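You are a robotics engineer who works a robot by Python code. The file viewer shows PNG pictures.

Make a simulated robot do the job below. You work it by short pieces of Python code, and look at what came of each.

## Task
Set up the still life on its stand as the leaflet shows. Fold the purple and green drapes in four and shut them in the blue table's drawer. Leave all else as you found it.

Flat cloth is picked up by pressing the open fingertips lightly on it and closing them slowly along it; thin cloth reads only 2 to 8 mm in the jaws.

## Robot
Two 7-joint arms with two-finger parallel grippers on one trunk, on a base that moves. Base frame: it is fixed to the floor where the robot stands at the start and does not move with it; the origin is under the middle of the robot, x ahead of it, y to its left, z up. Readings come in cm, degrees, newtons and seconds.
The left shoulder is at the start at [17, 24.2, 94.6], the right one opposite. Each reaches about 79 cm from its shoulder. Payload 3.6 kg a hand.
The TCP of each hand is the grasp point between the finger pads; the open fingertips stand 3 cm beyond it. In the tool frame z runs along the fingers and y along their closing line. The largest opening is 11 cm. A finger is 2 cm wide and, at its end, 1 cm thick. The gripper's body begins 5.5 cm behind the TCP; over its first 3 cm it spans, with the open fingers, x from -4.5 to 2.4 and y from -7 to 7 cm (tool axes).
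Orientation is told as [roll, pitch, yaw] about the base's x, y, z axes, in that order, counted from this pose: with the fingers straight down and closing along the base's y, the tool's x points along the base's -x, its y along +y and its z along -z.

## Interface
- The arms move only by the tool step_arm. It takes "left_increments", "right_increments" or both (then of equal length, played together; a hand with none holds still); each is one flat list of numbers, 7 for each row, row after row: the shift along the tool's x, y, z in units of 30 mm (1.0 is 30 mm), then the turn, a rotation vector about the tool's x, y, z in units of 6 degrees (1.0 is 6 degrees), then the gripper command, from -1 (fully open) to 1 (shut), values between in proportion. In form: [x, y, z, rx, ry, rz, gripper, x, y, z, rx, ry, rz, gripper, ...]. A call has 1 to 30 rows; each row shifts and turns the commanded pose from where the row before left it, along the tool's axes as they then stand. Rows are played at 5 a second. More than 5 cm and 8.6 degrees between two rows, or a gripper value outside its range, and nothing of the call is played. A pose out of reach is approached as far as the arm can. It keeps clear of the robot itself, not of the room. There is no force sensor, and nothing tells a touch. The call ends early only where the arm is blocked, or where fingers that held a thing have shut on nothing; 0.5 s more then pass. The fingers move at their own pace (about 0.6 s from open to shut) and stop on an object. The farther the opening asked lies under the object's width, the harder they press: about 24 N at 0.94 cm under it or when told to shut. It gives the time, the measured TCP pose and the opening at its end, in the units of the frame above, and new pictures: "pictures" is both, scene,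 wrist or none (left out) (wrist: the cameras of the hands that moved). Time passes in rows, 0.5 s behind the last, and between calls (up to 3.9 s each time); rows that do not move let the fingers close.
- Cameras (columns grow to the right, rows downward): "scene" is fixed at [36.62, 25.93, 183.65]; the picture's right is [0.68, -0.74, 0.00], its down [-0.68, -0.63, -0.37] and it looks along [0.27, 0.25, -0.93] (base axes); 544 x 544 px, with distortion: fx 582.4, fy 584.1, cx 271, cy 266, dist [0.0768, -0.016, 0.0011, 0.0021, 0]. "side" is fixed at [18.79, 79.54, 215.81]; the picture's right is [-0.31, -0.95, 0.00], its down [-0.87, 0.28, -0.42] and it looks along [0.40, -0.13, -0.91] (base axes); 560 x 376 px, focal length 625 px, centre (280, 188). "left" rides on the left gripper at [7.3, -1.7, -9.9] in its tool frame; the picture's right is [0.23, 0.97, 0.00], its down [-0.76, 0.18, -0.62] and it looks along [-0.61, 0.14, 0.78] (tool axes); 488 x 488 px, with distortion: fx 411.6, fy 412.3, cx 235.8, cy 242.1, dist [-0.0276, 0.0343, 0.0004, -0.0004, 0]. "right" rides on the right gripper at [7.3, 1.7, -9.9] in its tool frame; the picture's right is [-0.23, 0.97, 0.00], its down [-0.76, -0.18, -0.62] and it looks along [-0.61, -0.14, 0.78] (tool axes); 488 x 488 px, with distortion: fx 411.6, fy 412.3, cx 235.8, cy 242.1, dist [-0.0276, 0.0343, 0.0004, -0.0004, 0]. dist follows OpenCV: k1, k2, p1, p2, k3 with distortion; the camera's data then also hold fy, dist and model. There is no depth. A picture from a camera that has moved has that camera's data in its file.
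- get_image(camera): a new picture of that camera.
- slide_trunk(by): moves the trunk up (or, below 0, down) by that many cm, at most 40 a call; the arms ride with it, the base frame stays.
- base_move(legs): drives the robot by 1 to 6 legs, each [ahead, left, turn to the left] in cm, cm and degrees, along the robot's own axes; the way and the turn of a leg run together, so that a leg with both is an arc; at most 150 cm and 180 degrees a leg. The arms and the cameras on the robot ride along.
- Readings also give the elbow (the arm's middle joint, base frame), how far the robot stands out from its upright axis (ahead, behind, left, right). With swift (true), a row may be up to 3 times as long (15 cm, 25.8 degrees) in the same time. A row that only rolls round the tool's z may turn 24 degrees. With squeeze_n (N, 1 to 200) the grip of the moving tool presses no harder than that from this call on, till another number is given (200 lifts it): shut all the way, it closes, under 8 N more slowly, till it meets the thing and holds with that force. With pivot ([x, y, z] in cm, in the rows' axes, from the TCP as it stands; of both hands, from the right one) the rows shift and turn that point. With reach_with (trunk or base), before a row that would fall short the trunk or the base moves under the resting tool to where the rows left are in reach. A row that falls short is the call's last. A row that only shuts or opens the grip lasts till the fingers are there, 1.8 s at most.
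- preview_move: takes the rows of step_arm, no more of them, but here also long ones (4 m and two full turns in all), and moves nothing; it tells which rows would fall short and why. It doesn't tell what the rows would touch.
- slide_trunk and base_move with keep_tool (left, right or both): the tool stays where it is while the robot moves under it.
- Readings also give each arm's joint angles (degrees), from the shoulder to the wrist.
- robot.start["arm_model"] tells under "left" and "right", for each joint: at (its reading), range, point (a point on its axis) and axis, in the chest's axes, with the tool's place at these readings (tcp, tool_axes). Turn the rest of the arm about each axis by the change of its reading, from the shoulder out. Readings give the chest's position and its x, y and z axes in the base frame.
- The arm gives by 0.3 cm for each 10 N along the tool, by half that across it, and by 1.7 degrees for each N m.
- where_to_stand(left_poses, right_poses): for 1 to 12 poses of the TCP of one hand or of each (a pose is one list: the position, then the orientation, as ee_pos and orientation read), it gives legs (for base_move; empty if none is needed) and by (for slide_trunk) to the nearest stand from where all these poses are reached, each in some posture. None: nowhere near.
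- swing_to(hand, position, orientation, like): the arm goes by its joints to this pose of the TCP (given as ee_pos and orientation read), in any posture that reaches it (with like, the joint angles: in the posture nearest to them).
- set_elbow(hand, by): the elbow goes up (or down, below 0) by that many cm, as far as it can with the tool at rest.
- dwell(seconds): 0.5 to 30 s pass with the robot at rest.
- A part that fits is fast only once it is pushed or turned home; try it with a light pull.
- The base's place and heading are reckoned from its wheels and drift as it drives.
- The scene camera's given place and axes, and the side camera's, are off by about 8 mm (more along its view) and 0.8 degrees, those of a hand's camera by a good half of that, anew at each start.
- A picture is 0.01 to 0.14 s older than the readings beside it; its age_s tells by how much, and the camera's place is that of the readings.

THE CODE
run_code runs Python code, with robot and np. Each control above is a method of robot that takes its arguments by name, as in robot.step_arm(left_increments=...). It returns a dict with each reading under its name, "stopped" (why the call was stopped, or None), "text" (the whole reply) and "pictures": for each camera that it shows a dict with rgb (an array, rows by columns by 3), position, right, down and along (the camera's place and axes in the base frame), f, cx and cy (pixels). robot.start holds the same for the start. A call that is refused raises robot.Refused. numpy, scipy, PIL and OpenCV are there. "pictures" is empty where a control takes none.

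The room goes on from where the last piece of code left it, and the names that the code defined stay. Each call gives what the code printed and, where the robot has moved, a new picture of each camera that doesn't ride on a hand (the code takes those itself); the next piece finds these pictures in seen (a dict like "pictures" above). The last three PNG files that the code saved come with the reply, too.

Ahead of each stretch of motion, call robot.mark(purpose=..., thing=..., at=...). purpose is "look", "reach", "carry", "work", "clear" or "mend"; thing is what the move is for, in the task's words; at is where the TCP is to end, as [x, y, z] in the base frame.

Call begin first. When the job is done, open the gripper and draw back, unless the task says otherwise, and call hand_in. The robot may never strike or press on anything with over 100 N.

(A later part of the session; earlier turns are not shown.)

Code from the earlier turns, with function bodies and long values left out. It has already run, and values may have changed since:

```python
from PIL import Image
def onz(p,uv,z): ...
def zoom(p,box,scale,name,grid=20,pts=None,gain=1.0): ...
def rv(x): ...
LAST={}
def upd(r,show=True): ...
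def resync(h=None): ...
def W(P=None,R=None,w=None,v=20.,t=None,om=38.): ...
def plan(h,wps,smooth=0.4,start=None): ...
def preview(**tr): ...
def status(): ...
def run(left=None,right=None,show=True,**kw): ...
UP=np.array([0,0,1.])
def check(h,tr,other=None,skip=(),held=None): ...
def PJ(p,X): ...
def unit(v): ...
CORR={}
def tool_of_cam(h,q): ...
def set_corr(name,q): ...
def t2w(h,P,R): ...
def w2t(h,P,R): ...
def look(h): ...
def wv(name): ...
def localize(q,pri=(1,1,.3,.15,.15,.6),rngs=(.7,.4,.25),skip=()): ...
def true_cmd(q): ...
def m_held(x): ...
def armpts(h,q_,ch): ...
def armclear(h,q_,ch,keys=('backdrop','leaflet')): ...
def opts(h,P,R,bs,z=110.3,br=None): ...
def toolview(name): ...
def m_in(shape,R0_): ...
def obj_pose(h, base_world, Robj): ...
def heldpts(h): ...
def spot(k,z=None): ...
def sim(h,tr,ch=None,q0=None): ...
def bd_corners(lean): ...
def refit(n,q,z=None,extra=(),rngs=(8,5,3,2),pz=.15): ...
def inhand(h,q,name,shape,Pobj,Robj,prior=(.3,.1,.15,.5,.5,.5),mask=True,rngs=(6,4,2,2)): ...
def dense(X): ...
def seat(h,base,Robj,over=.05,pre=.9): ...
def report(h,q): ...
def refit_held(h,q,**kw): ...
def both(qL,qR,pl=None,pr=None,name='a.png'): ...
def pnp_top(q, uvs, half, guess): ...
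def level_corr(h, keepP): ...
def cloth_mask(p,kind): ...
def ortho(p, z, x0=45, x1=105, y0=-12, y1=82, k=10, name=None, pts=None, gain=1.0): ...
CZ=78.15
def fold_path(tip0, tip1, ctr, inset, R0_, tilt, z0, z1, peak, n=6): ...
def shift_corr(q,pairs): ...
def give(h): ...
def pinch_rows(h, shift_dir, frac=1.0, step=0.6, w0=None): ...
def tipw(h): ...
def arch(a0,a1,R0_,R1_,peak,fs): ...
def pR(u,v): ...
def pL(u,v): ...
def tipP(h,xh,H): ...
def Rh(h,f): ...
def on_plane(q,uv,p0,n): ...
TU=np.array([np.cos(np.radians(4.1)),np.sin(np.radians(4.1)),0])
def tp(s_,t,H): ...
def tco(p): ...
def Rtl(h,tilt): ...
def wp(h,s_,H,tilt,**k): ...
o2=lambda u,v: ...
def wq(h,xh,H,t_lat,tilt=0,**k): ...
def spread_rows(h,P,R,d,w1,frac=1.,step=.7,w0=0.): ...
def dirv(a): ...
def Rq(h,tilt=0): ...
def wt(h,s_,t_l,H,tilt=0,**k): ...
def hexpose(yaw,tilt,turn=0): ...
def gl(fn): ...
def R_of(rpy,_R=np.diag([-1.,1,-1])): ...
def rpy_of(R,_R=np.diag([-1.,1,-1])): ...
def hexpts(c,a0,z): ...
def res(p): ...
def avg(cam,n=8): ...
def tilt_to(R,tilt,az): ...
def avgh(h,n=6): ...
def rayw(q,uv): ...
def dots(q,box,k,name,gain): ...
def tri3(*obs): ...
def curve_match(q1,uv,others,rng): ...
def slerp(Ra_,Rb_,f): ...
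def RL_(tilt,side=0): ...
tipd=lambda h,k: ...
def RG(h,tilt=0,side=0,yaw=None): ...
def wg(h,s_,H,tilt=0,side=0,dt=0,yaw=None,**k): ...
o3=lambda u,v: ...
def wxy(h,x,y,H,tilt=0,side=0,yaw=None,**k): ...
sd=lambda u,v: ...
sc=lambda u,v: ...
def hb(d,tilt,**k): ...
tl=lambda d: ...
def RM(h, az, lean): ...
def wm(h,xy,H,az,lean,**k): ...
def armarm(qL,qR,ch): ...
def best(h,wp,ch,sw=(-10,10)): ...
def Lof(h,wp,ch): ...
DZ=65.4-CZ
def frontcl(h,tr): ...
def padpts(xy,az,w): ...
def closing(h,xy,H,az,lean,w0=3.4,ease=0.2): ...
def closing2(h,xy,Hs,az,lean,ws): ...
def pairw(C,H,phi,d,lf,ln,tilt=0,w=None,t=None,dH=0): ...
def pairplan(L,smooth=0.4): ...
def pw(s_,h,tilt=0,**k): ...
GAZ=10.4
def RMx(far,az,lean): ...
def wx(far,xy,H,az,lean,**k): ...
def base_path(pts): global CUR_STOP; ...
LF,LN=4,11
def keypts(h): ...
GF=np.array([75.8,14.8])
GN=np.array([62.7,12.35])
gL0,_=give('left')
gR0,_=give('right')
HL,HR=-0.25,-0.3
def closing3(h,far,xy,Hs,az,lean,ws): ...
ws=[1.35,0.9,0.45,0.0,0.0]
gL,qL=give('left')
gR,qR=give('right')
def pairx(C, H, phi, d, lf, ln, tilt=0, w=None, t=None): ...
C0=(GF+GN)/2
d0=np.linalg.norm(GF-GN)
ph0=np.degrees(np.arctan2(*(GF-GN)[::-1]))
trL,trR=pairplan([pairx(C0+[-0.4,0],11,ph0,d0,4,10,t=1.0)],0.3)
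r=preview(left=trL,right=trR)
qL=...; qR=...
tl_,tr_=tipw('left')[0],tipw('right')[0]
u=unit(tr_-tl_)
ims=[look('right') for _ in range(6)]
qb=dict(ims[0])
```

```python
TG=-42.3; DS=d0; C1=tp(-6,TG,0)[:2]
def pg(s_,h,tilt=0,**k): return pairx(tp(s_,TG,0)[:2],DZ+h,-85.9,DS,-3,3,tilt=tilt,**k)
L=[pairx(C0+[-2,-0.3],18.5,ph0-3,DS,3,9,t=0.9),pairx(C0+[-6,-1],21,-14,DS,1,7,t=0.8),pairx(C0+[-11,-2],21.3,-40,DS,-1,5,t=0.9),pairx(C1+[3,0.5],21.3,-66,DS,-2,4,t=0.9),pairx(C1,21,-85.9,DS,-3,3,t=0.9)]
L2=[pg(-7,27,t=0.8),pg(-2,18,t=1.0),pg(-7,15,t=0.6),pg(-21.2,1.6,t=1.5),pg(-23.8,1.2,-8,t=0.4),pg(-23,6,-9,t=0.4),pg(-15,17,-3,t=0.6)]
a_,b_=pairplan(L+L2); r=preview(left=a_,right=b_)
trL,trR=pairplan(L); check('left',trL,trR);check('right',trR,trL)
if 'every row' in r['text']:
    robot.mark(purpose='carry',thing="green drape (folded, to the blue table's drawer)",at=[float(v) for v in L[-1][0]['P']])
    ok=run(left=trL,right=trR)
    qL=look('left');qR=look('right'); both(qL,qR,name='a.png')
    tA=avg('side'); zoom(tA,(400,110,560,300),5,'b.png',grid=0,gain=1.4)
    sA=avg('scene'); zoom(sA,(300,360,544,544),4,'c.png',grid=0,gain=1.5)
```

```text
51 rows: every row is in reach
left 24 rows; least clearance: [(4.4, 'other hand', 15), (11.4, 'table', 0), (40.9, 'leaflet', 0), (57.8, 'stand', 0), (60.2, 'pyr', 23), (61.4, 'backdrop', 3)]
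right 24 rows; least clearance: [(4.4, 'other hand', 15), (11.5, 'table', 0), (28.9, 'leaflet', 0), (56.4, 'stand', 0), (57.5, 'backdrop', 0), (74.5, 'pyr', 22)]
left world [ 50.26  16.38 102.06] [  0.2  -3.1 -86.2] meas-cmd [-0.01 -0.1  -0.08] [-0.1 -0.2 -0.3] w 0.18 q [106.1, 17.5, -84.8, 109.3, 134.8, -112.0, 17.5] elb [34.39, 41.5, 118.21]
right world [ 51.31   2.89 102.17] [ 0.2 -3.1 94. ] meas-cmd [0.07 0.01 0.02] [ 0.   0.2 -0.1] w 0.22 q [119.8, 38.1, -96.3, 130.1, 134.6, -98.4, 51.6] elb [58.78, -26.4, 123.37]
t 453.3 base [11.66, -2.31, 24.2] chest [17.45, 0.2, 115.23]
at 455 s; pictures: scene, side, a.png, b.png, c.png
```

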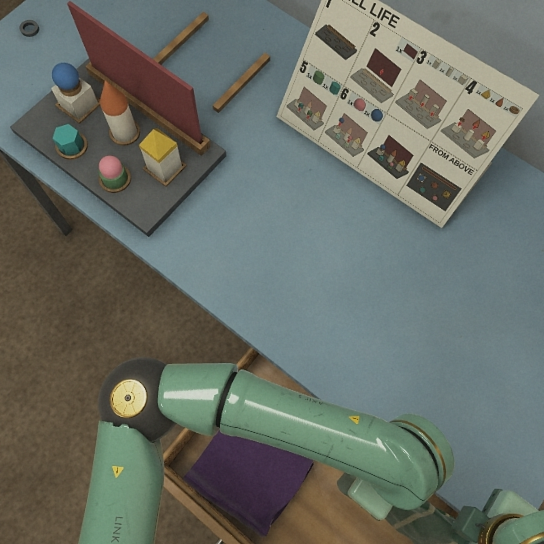

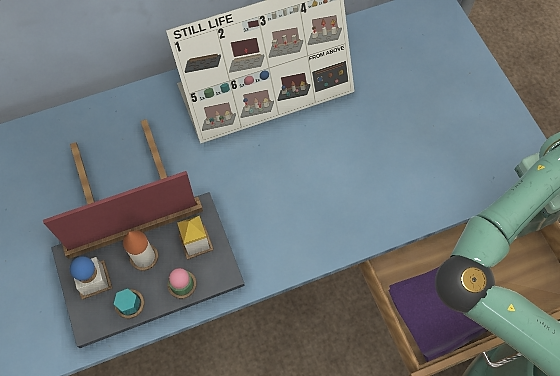

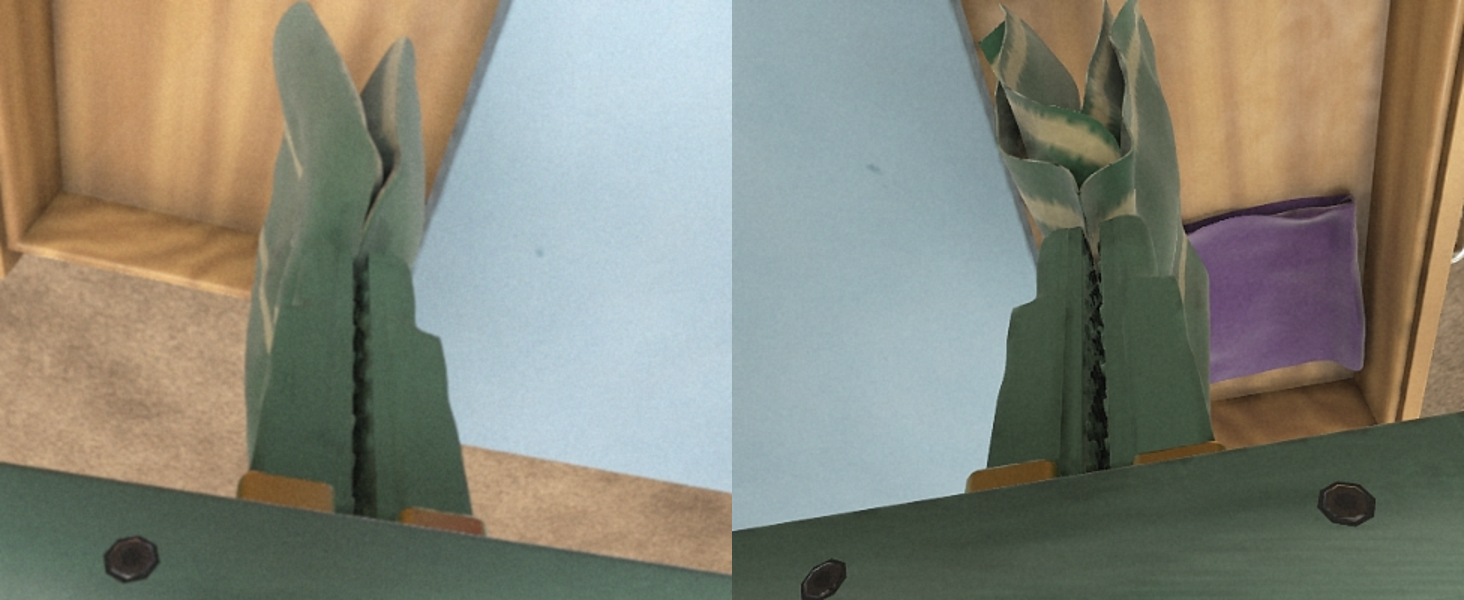

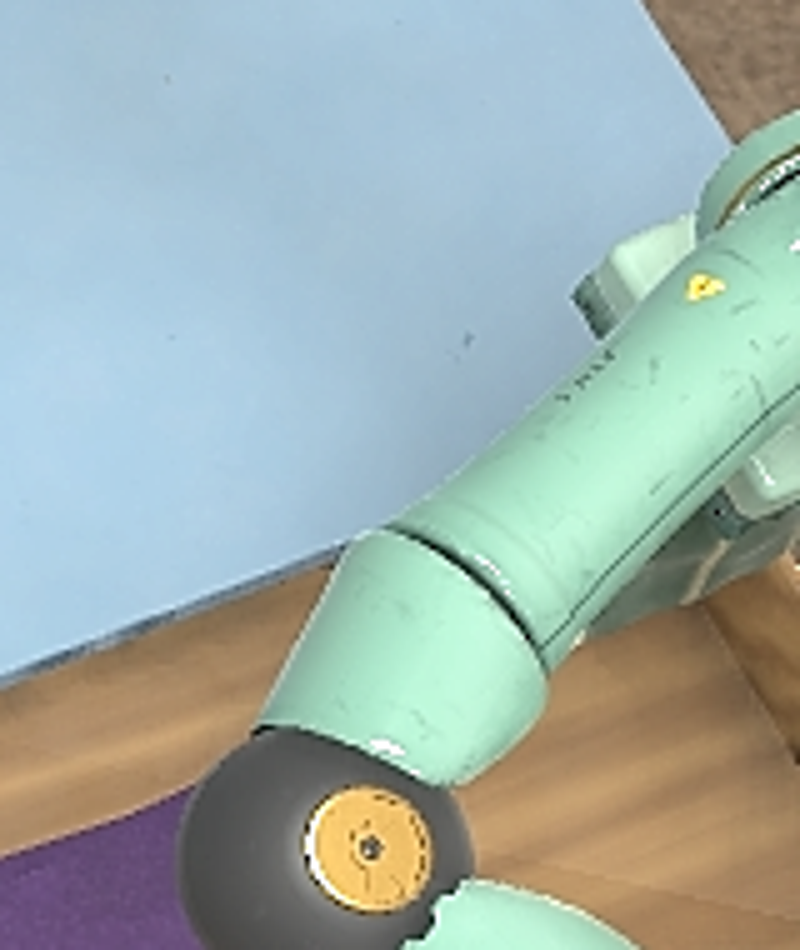

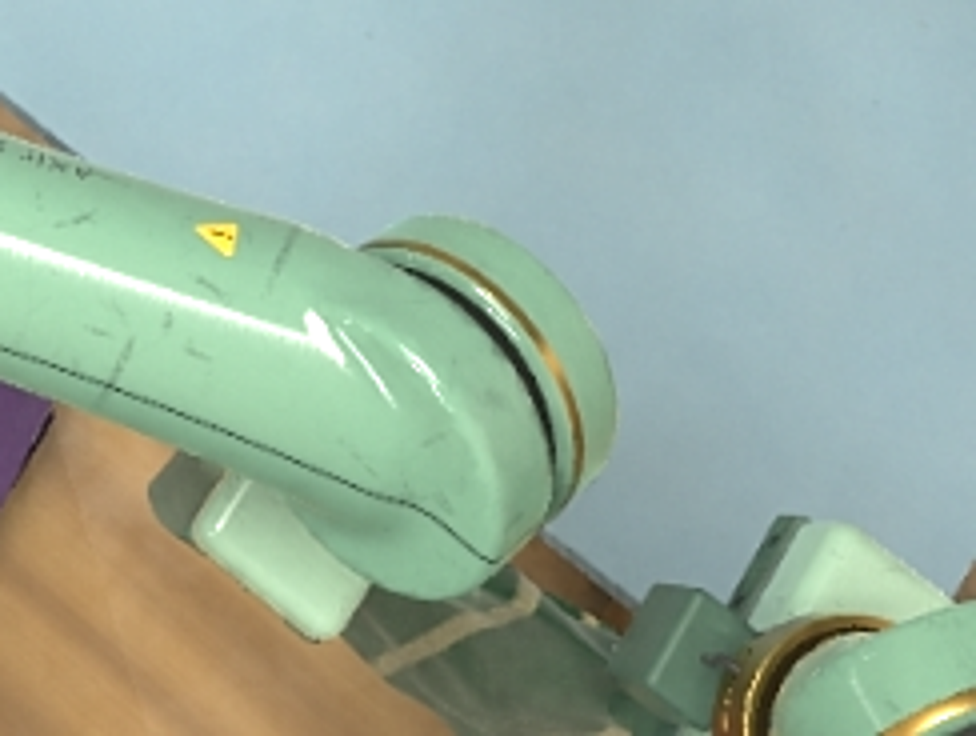

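```python
print('L: right wall floor',[tco(onz(qL,np.array(pL(*u_)),65.4)).round(2) for u_ in [(62,193),(258,235)]],'front floor',tco(onz(qL,np.array(pL(42,2)),65.4)).round(2))
print('L: table edge',[tco(onz(qL,np.array(pL(*u_)),77.8)).round(2) for u_ in [(510,2),(428,225)]])
print('R: table edge',[tco(onz(qR,np.array(pR(*u_)),77.8)).round(2) for u_ in [(951,2),(1033,270)]],'front floor',[tco(onz(qR,np.array(pR(*u_)),65.4)).round(2) for u_ in [(1388,2),(1358,380)]])
for z in (80.5,82,84):
    print(z,'L corners',[tco(onz(qL,np.array(pL(*u_)),z)).round(1) for u_ in [(303,2),(406,38)]],'R corners',[tco(onz(qR,np.array(pR(*u_)),z)).round(1) for u_ in [(1003,6),(980,45),(1106,0),(1133,-3)]])
print(tco(tipw('left')[0]),tco(tipw('right')[0]))
print('purple',[tco(onz(qR,np.array(pR(*u_)),65.7)).round(1) for u_ in [(1185,225),(1345,196)]])
```

```text
L: right wall floor [array([-25.76, -55.24, -12.75]), array([ -9.89, -55.29, -12.75])] front floor [-25.99 -41.43 -12.75]
L: table edge [array([  0.72, -32.41,  -0.35]), array([  0.59, -44.64,  -0.35])]
R: table edge [array([ -0.12, -51.47,  -0.35]), array([  0.43, -35.93,  -0.35])] front floor [array([-25.67, -42.71, -12.75]), array([-25.64,  -7.09, -12.75])]
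80.5 L corners [array([ -8.8, -34.1,   2.3]), array([ -4. , -34.5,   2.3])] R corners [array([ -2.9, -51.2,   2.3]), array([ -1.3, -49.9,   2.3]), array([ -7.4, -50.3,   2.3]), array([ -8.6, -50.2,   2.3])]
82 L corners [array([ -8.7, -33.8,   3.8]), array([ -4.1, -34.1,   3.8])] R corners [array([ -3.1, -51.5,   3.8]), array([ -1.6, -50.3,   3.8]), array([ -7.4, -50.6,   3.8]), array([ -8.5, -50.5,   3.8])]
84 L corners [array([ -8.6, -33.4,   5.8]), array([ -4.4, -33.7,   5.8])] R corners [array([ -3.4, -51.8,   5.8]), array([ -2. , -50.7,   5.8]), array([ -7.4, -51. ,   5.8]), array([ -8.4, -50.9,   5.8])]
[ -6.   -35.64  21.  ] [ -6.   -48.96  21.  ]
purple [array([-10.3, -29.6, -12.5]), array([-23.3, -29.1, -12.5])]
at 455 s; pictures: none, as the robot has not moved
```

```python
for h in CORR:
    Rd,t=CORR[h]; CORR[h]=(Rd,t-0.5*TU)
L=[pg(-7,30,t=0.5),pg(-6.3,25.5,t=0.5),pg(-2.4,20.5,t=0.8),pg(-2.0,18.3,t=0.5),pg(-3.3,16.6,t=0.3),pg(-7.6,15.0,t=0.4),pg(-11,11.8,t=0.5)]
trL,trR=pairplan(L,0.3); r=preview(left=trL,right=trR)
if 'every row' in r['text']:
    robot.mark(purpose='carry',thing="green drape (lay it in the blue table's drawer)",at=[float(v) for v in pg(-21,1.6)[0]['P']])
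    ok=run(left=trL,right=trR)
    qL=look('left');qR=look('right'); both(qL,qR,name='a.png')
    sA=avg('scene'); zoom(sA,(280,360,524,544),4,'c.png',grid=0,gain=1.5)
```

```text
19 rows: every row is in reach
left world [45.3  16.03 80.14] [ -0.1  -2.9 -85.9] meas-cmd [ 0.01 -0.1  -0.05] [0.1 0.1 0. ] w 0.18 q [75.2, 20.5, -94.6, 112.4, 95.6, -101.5, 13.9] elb [30.8, 41.69, 101.8]
right world [46.28  2.57 80.17] [ 0.2 -3.  94.1] meas-cmd [ 0.02  0.05 -0.02] [-0.1  0.1 -0. ] w 0.22 q [86.7, 32.0, -110.4, 129.5, 87.3, -88.6, 60.2] elb [59.39, -22.97, 107.3]
t 459.5 base [11.66, -2.31, 24.2] chest [17.45, 0.22, 115.2]
at 460 s; pictures: scene, side, a.png, c.png
```

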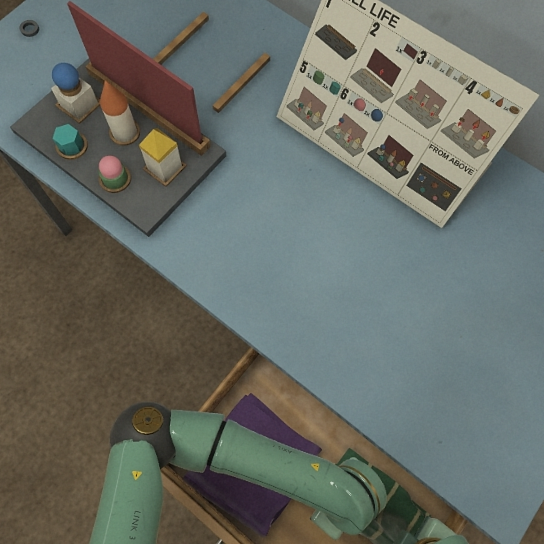

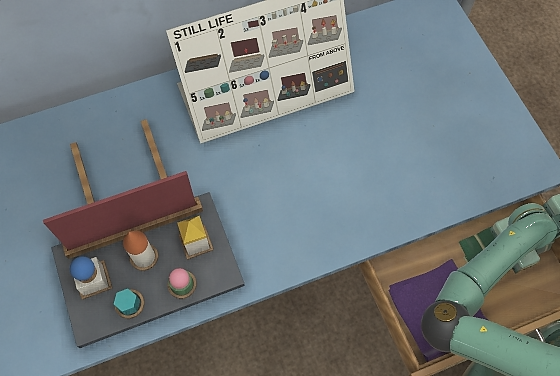

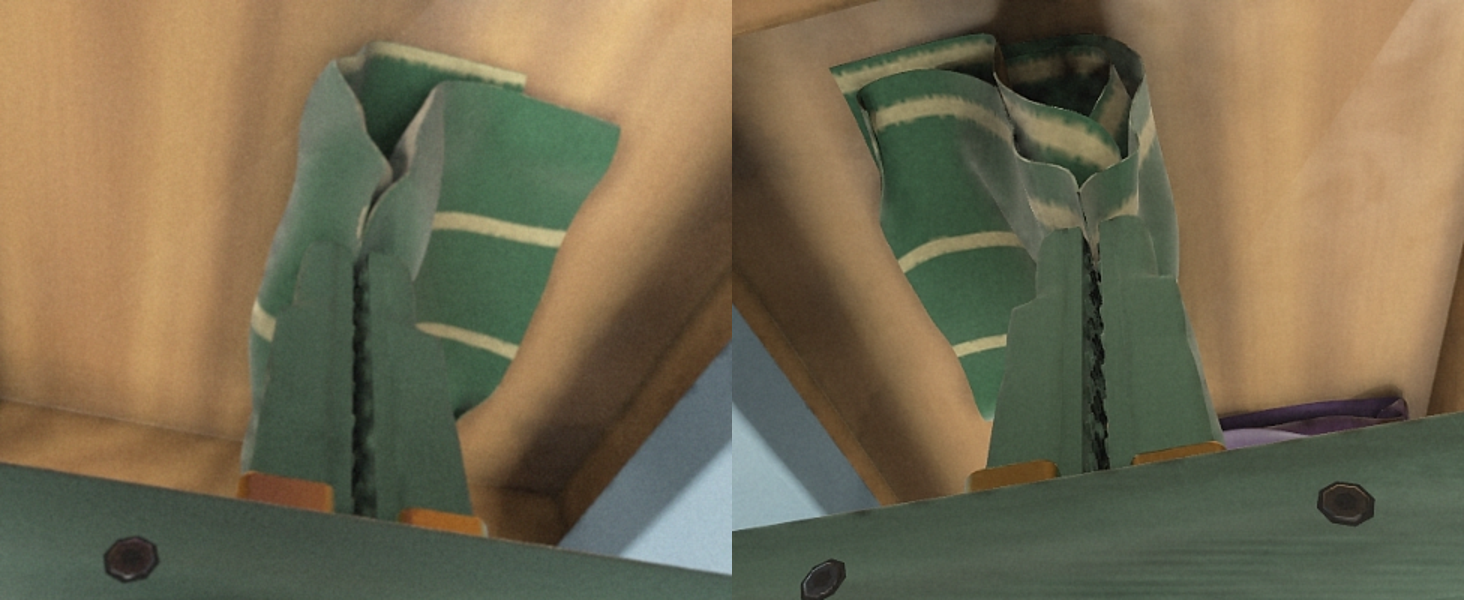

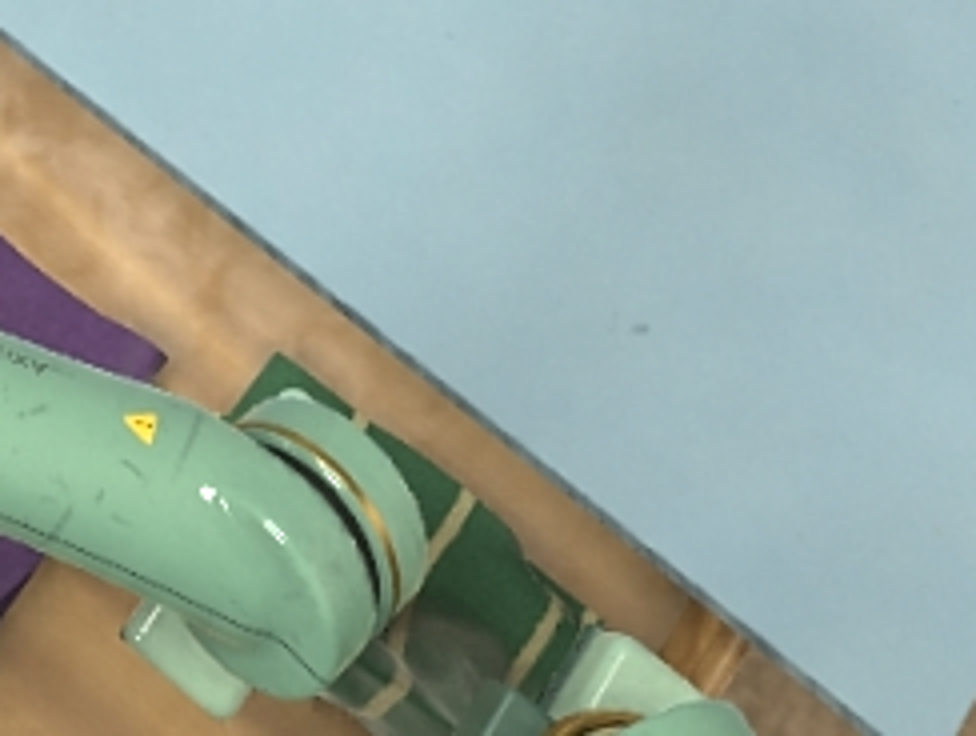

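```python
L=[pg(-15.5,8.2,t=0.6),pg(-19.4,4.0,t=0.7),pg(-20.8,1.9,t=0.4)]
trL,trR=pairplan(L,0.3); print(frontcl('left',trL),frontcl('right',trR)); r=preview(left=trL,right=trR)
if 'every row' in r['text']:
    ok=run(left=trL,right=trR)
    qL=look('left');qR=look('right'); both(qL,qR,name='a.png')
    sA=avg('scene'); zoom(sA,(240,380,484,544),4,'c.png',grid=0,gain=1.5)
    tA=avg('side'); zoom(tA,(400,190,560,376),5,'b.png',grid=0,gain=1.4)
```

```text
[12.9, 11.3, 9.5, 7.8, 6.3, 4.8, 3.6, 2.5, 1.5, 1.2] [12.9, 11.3, 9.5, 7.8, 6.3, 4.8, 3.6, 2.5, 1.5, 1.2]
10 rows: every row is in reach
left world [35.51 15.35 70.29] [ -0.1  -3.  -85.8] meas-cmd [-0.   -0.08 -0.  ] [-0.   0.1  0.1] w 0.18 q [58.9, 26.1, -103.1, 117.3, 71.5, -95.2, 16.6] elb [24.31, 42.11, 95.11]
right world [36.55  1.87 70.31] [ 0.2 -3.  94. ] meas-cmd [0.07 0.05 0.01] [-0.1  0.1 -0.1] w 0.22 q [68.4, 20.9, -119.3, 123.6, 66.2, -90.4, 74.5] elb [55.18, -18.91, 97.8]
t 462.1 base [11.66, -2.31, 24.2] chest [17.42, 0.2, 115.26]
at 462 s; pictures: scene, side, a.png, c.png, b.png
```

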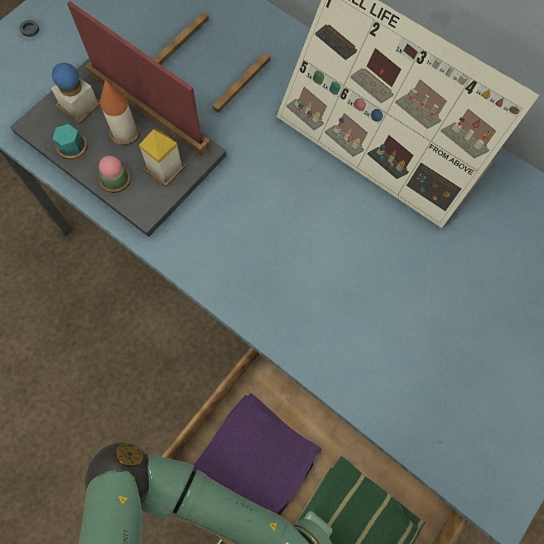

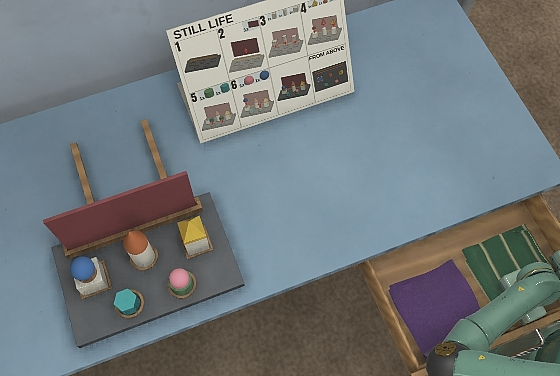

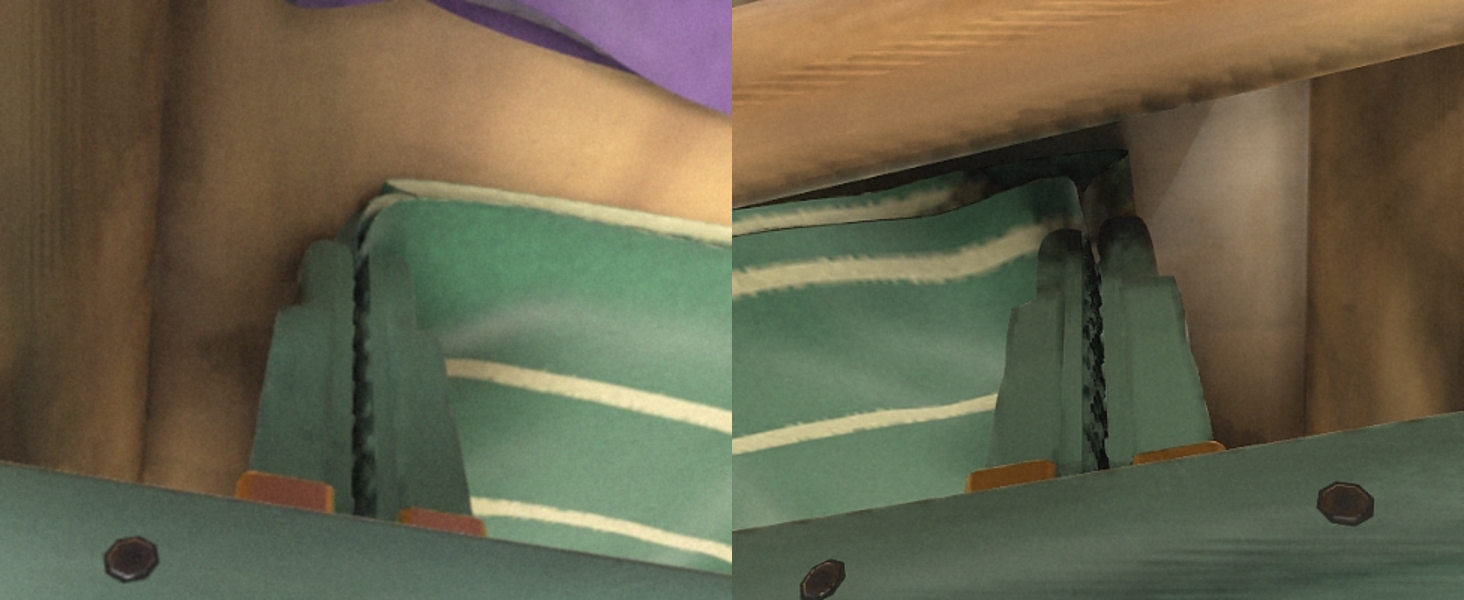

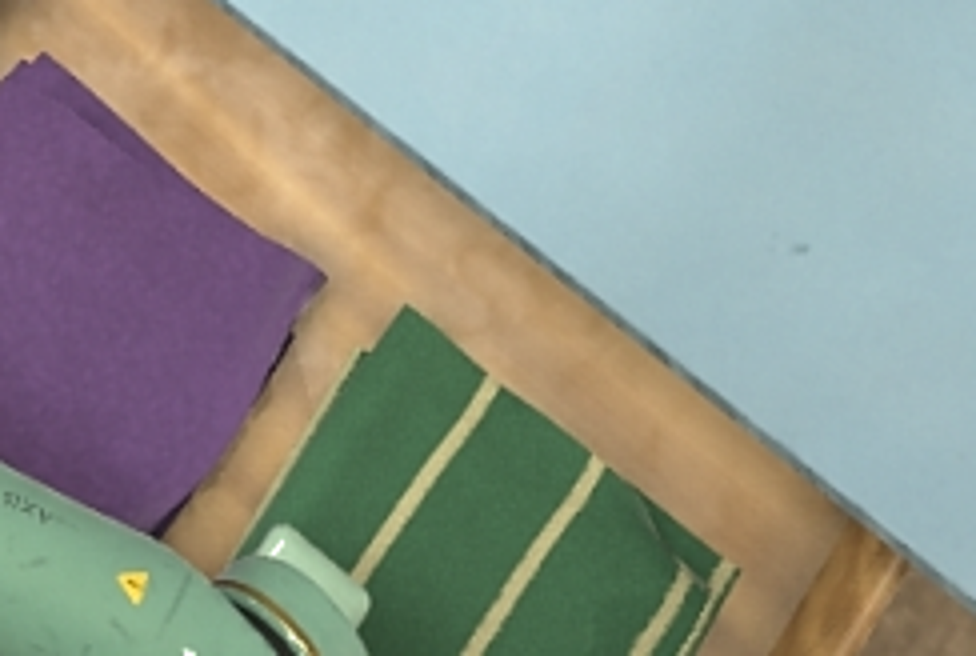

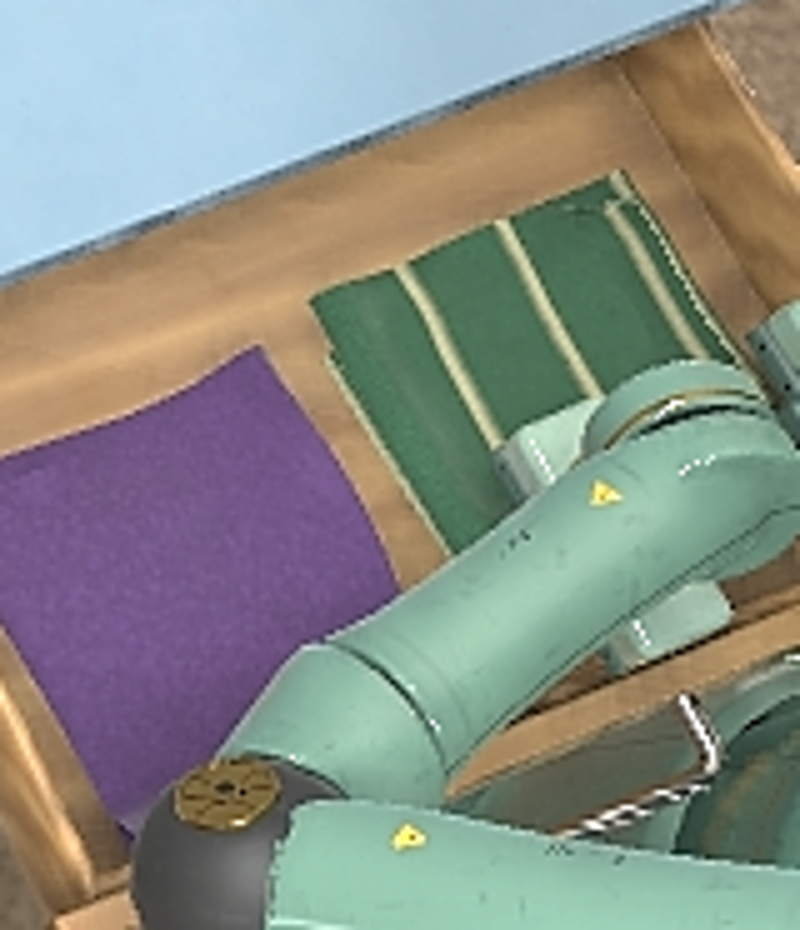

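```python
fl=[tco(onz(qL,np.array(pL(*u_)),65.4))[0] for u_ in [(163,100),(145,470)]]+[tco(onz(qR,np.array(pR(*u_)),65.4))[0] for u_ in [(1310,90),(1305,420)]]; print(np.round(fl,2))
for nm,u_ in [('far left top',(407,304)),('far left low',(360,350)),('far right',(740,571))]:
    print(nm,tco(onz(sA,np.array([240+u_[0]/4,380+u_[1]/4]),65.8)).round(1))
sb=max(np.mean(fl[:2]),np.mean(fl[2:]))+2.7; print(sb)
L=[pg(-20.8,1.5,-2,w=1.4,t=0.4),pg(-20.85,1.4,-3,w=1.45,t=0.3),pg(sb,1.2,-8,w=1.45,t=0.7),pg(sb+0.2,3.2,-9,w=1.5,t=0.4),pg(-22.8,6,-9,w=1.6,t=0.3),pg(-15,17,-3,w=2.5,t=0.8)]
trL,trR=pairplan(L,0.2); r=preview(left=trL,right=trR)
if 'every row' in r['text'] and -24.2<sb<-22.5:
    robot.mark(purpose='clear',thing='green drape (let go in the drawer)',at=[float(v) for v in L[-1][0]['P']])
    ok=run(left=trL,right=trR)
    qL=look('left');qR=look('right'); both(qL,qR,name='a.png')
    tA=avg('side'); zoom(tA,(380,190,560,376),5,'b.png',grid=0,gain=1.4)
```

```text
[-25.61 -25.76 -26.17 -26.03]
far left top [ -4.  -33.3 -12.4]
far left low [ -7.1 -32.7 -12.4]
far right [ -3.9 -51.8 -12.4]
-22.981819109316422
16 rows: every row is in reach
left world [41.49 15.74 85.33] [ -3.   -2.9 -85.9] meas-cmd [ 0.04 -0.11 -0.06] [ 0.1  0.  -0.1] w 2.37 q [81.8, 22.4, -94.3, 123.0, 106.6, -106.2, 23.7] elb [31.4, 43.0, 105.2]
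right world [42.49  2.21 85.39] [ 2.9 -3.1 93.9] meas-cmd [ 0.06 -0.04 -0.  ] [ 0.1 -0.1 -0.1] w 2.37 q [93.4, 29.4, -108.2, 137.9, 96.8, -90.9, 69.2] elb [60.11, -21.32, 110.59]
t 466.0 base [11.66, -2.31, 24.2] chest [17.45, 0.18, 115.24]
at 466 s; pictures: scene, side, a.png, b.png
```

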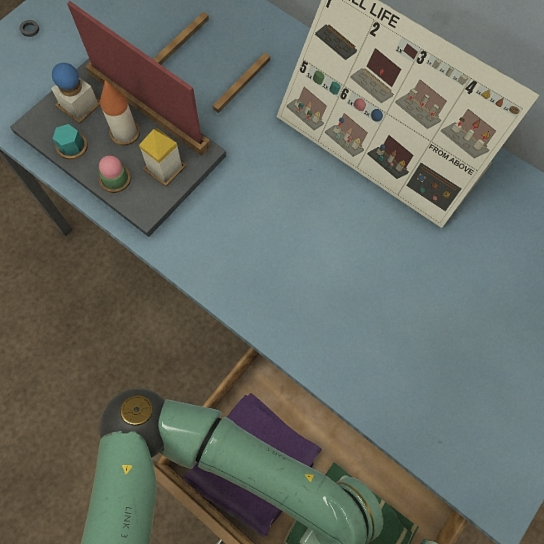

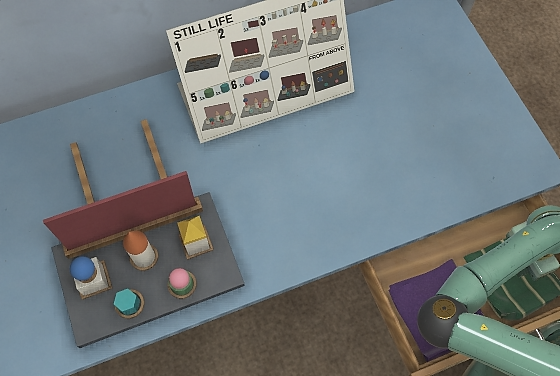

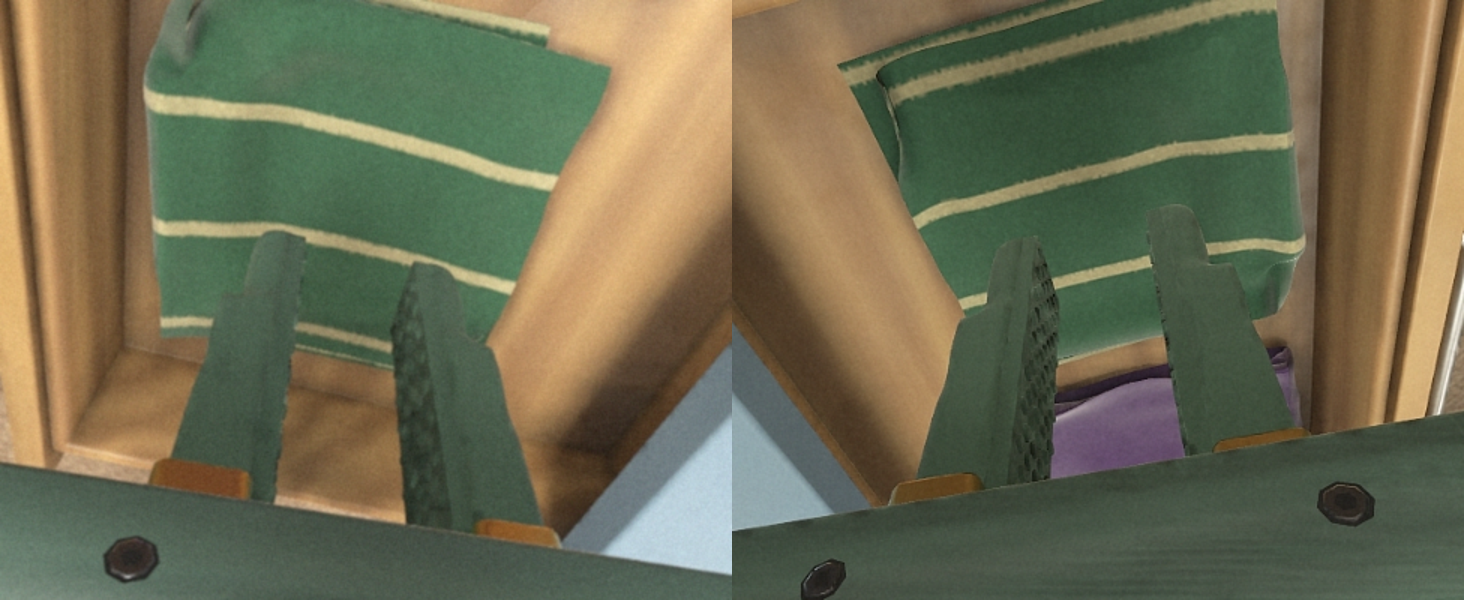

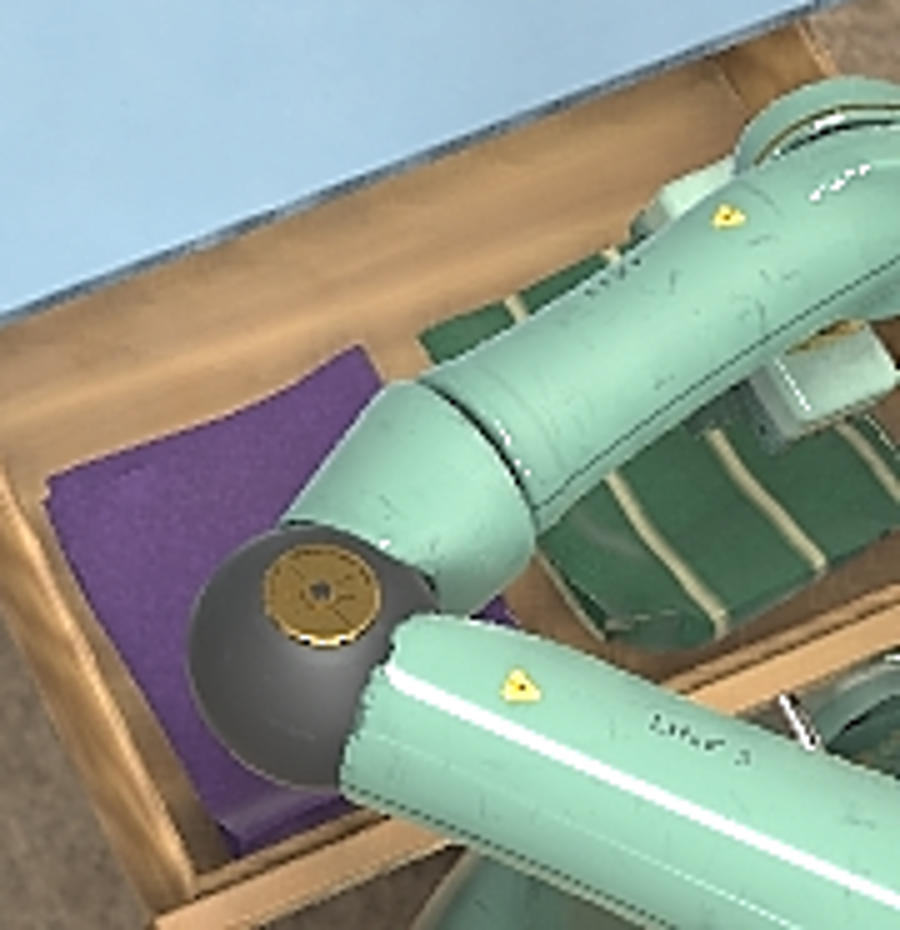

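```python
def avgh(h,n=5):
    ims=[look(h) for _ in range(n)]; a=dict(ims[0]); a['rgb']=np.mean([i['rgb'] for i in ims],0).round().astype(np.uint8); return a
qa=avgh('left'); qb=avgh('right')
Image.fromarray(np.hstack([np.array(ortho(x,66.0,27,56,-5,26,24,None,gain=1.3)) for x in (qa,qb)])).save('a.png')
Image.fromarray(np.hstack([zoom(qa,(70,0,200,110),6,None,grid=0,gain=1.5),zoom(qb,(280,140,410,250),6,None,grid=0,gain=1.5)])).save('b.png')
for a_,b_ in [((146,93),(1304,243)),((153,228),(1292,140)),((611,68),(1003,370))][:2]:
    X,e=tri3((qa,np.array(pL(*a_))),(qb,np.array(pR(*b_)))); print(tco(X).round(1),'above floor %.1f'%(X[2]-65.4),e)
```

```text
[-24.4 -38.2 -10.1] above floor 2.6 [[-2.4, -0.3], [-2.0, 0.2]]
[-23.6 -44.2  -9.4] above floor 3.4 [[-1.7, -0.1], [-1.8, 0.3]]
at 466 s; pictures: a.png, b.png
```

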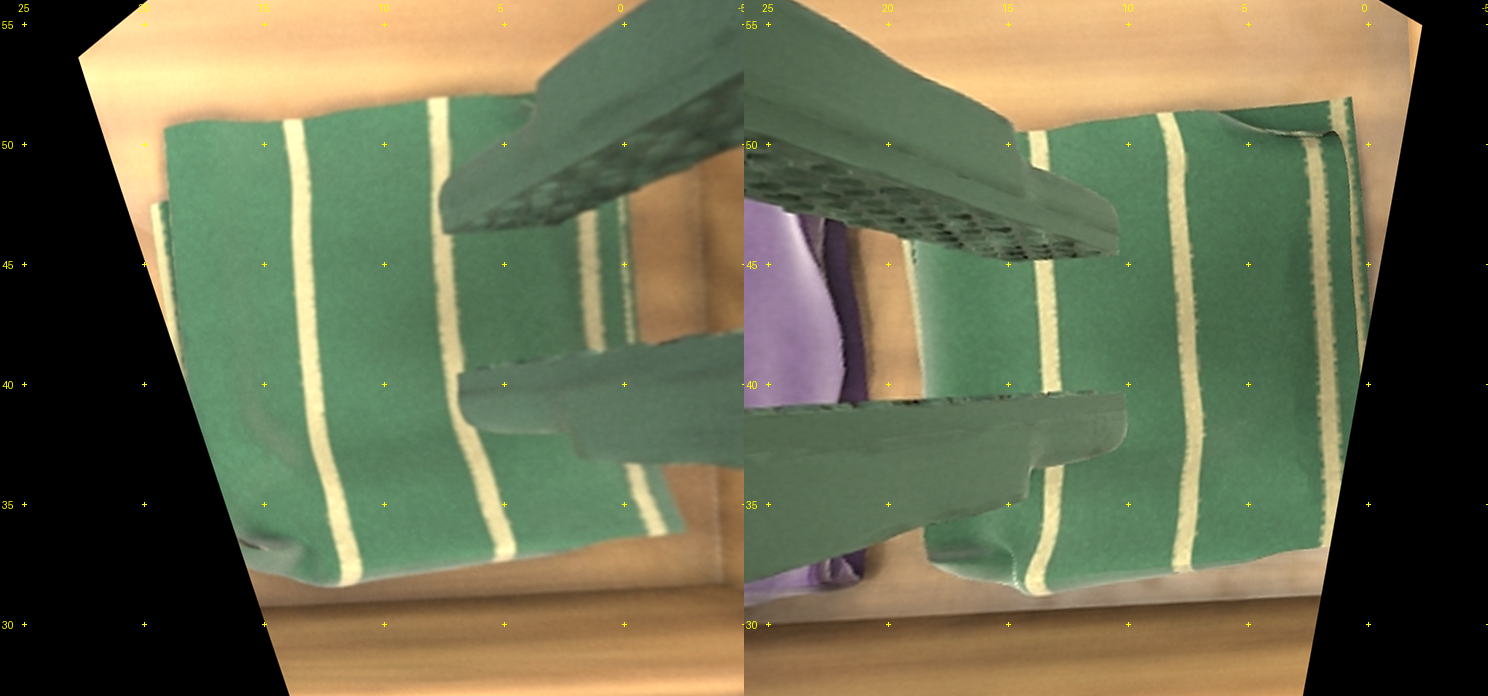

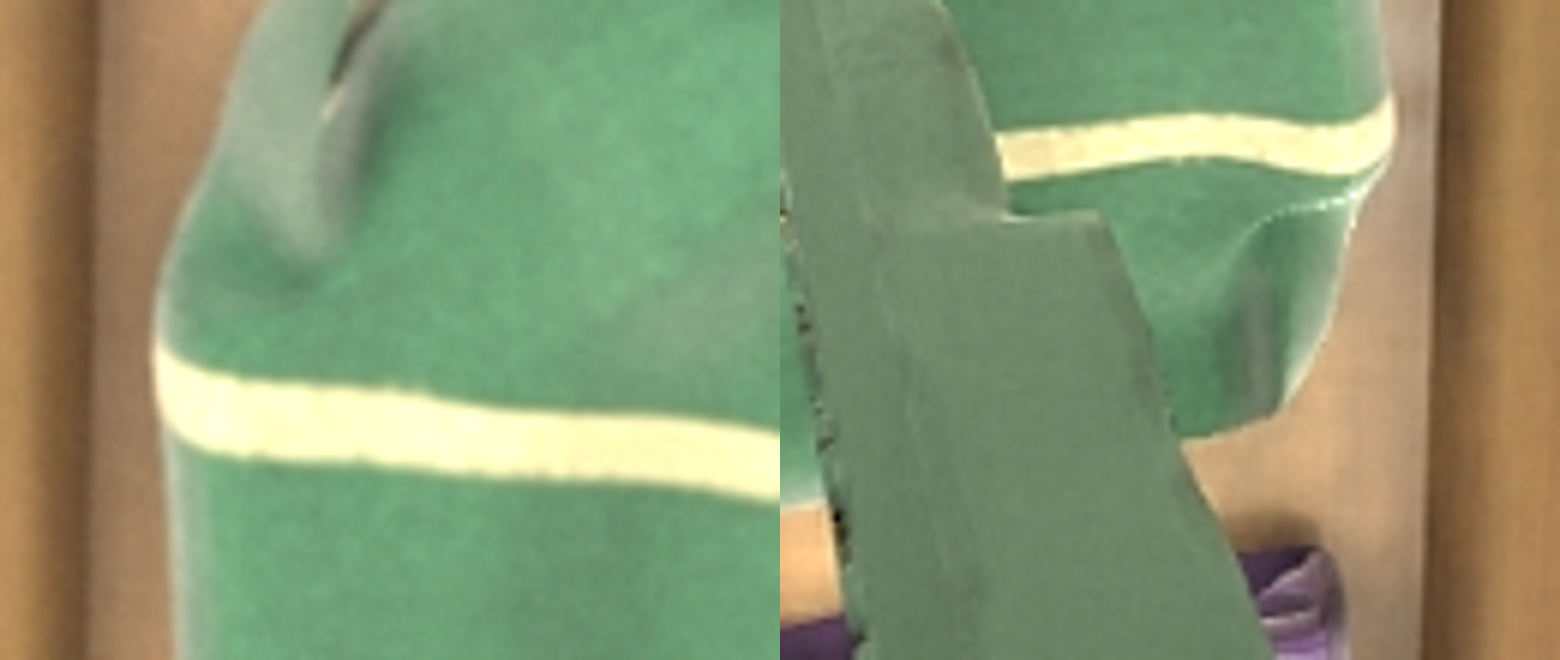

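```python
def pg2(s_,h,tilt=0,d=11.5,**k): return pairx(tp(s_,-42.8,0)[:2],DZ+h,-85.9,d,-6,6,tilt=tilt,**k)
gL0,_=give('left'); gR0,_=give('right')
L=[pg2(-20.3,6.0,-6,w=2.0,t=0.8),pg2(-21.2,2.6,-6,w=1.6,t=0.4),pg2(-21.7,0.95,-6,w=1.6,t=0.6)]
trL,trR=pairplan(L,0.2); print(frontcl('left',trL),frontcl('right',trR)); check('left',trL,trR); r=preview(left=trL,right=trR)
if 'every row' in r['text']:
    robot.mark(purpose='work',thing='green drape (press the crease flat)',at=[float(v) for v in L[-1][0]['P']])
    ok=run(left=trL,right=trR)
    gL,qL=give('left'); gR,qR=give('right'); print('press',(gL-gL0).round(2),(gR-gR0).round(2))
    both(qL,qR,name='a.png')
```

```text
[10.4, 7.8, 5.6, 4.2, 3.1, 2.8, 2.0, 1.4, 0.8, 0.5] [10.4, 7.8, 5.6, 4.2, 3.1, 2.8, 2.0, 1.4, 0.8, 0.5]
left 10 rows; least clearance: [(-11.9, 'table', 9), (4.3, 'other hand', 4), (52.3, 'leaflet', 0), (52.5, 'stand', 1), (59.6, 'pyr', 0), (60.8, 'box', 2)]
10 rows: every row is in reach
left world [35.19 14.06 69.68] [ -5.5  -5.9 -85.6] meas-cmd [ 0.17 -0.07  0.37] [ 0.1 -0.5 -0.2] w 1.55 q [58.2, 24.7, -101.7, 113.6, 77.0, -92.4, 12.0] elb [24.6, 41.41, 94.71]
right world [35.94  2.08 69.35] [ 6.2 -5.9 93.7] meas-cmd [0.06 0.04 0.03] [-0.1  0.1  0.2] w 1.63 q [65.5, 24.6, -116.6, 121.7, 64.1, -81.5, 65.2] elb [54.8, -21.21, 97.01]
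t 468.3 base [11.66, -2.31, 24.2] chest [17.38, 0.17, 115.28]
press [0.13 0.06 0.44] [-0.04  0.09  0.03]
at 468 s; pictures: scene, side, a.png
```

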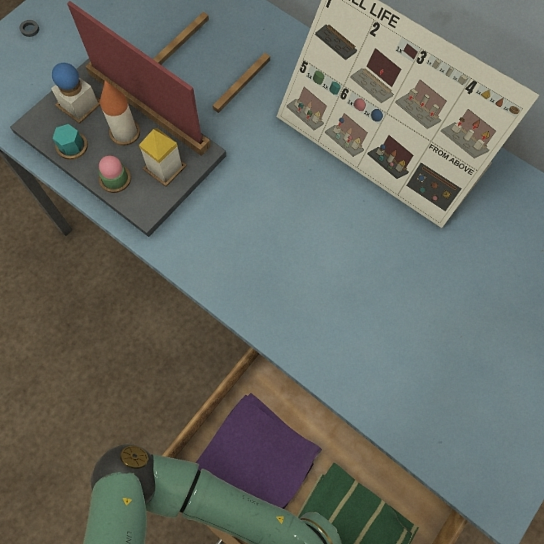

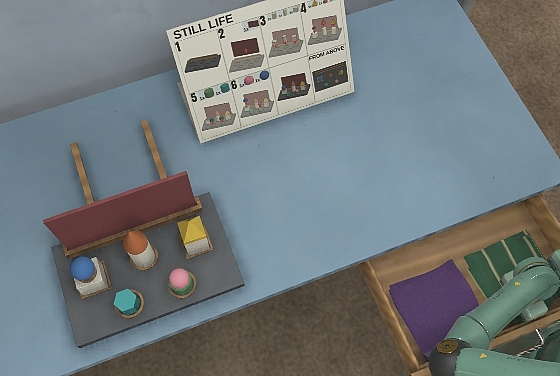

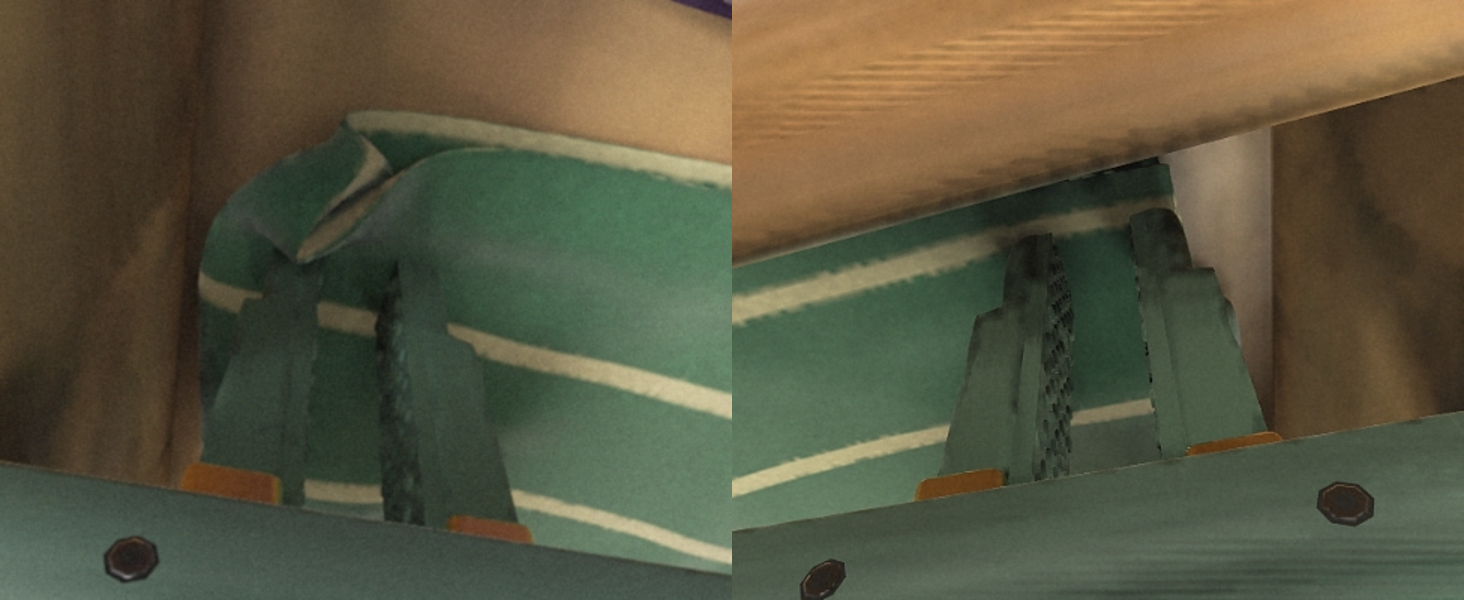

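```python
robot.mark(purpose='clear',thing='green drape (hands out of the drawer)',at=[35.2,14.1,82.5])
r=upd(robot.slide_trunk(by=13),False); resync(); print(r['stopped']); status()
qa=avgh('left'); qb=avgh('right'); both(qa,qb,name='a.png')
tA=avg('side'); zoom(tA,(380,190,560,376),5,'b.png',grid=0,gain=1.4)
Image.fromarray(np.hstack([np.array(ortho(x,66.0,27,56,-5,26,24,None,gain=1.3)) for x in (qa,qb)])).save('c.png')
```

```text
None
left world [35.02 14.08 82.21] [ -5.9  -5.8 -85.5] meas-cmd [0. 0. 0.] [0. 0. 0.] w 1.55 q [57.3, 23.5, -103.7, 107.6, 80.5, -86.4, 5.8] elb [23.09, 40.1, 109.6]
right world [35.93  2.04 82.25] [ 5.9 -6.2 93.7] meas-cmd [0. 0. 0.] [0. 0. 0.] w 1.63 q [54.9, 27.8, -106.9, 117.6, 67.8, -84.0, 55.0] elb [50.5, -24.7, 109.0]
t 470.5 base [11.66, -2.31, 24.2] chest [14.1, -1.31, 128.18]
at 470 s; pictures: scene, side, a.png, b.png, c.png
```

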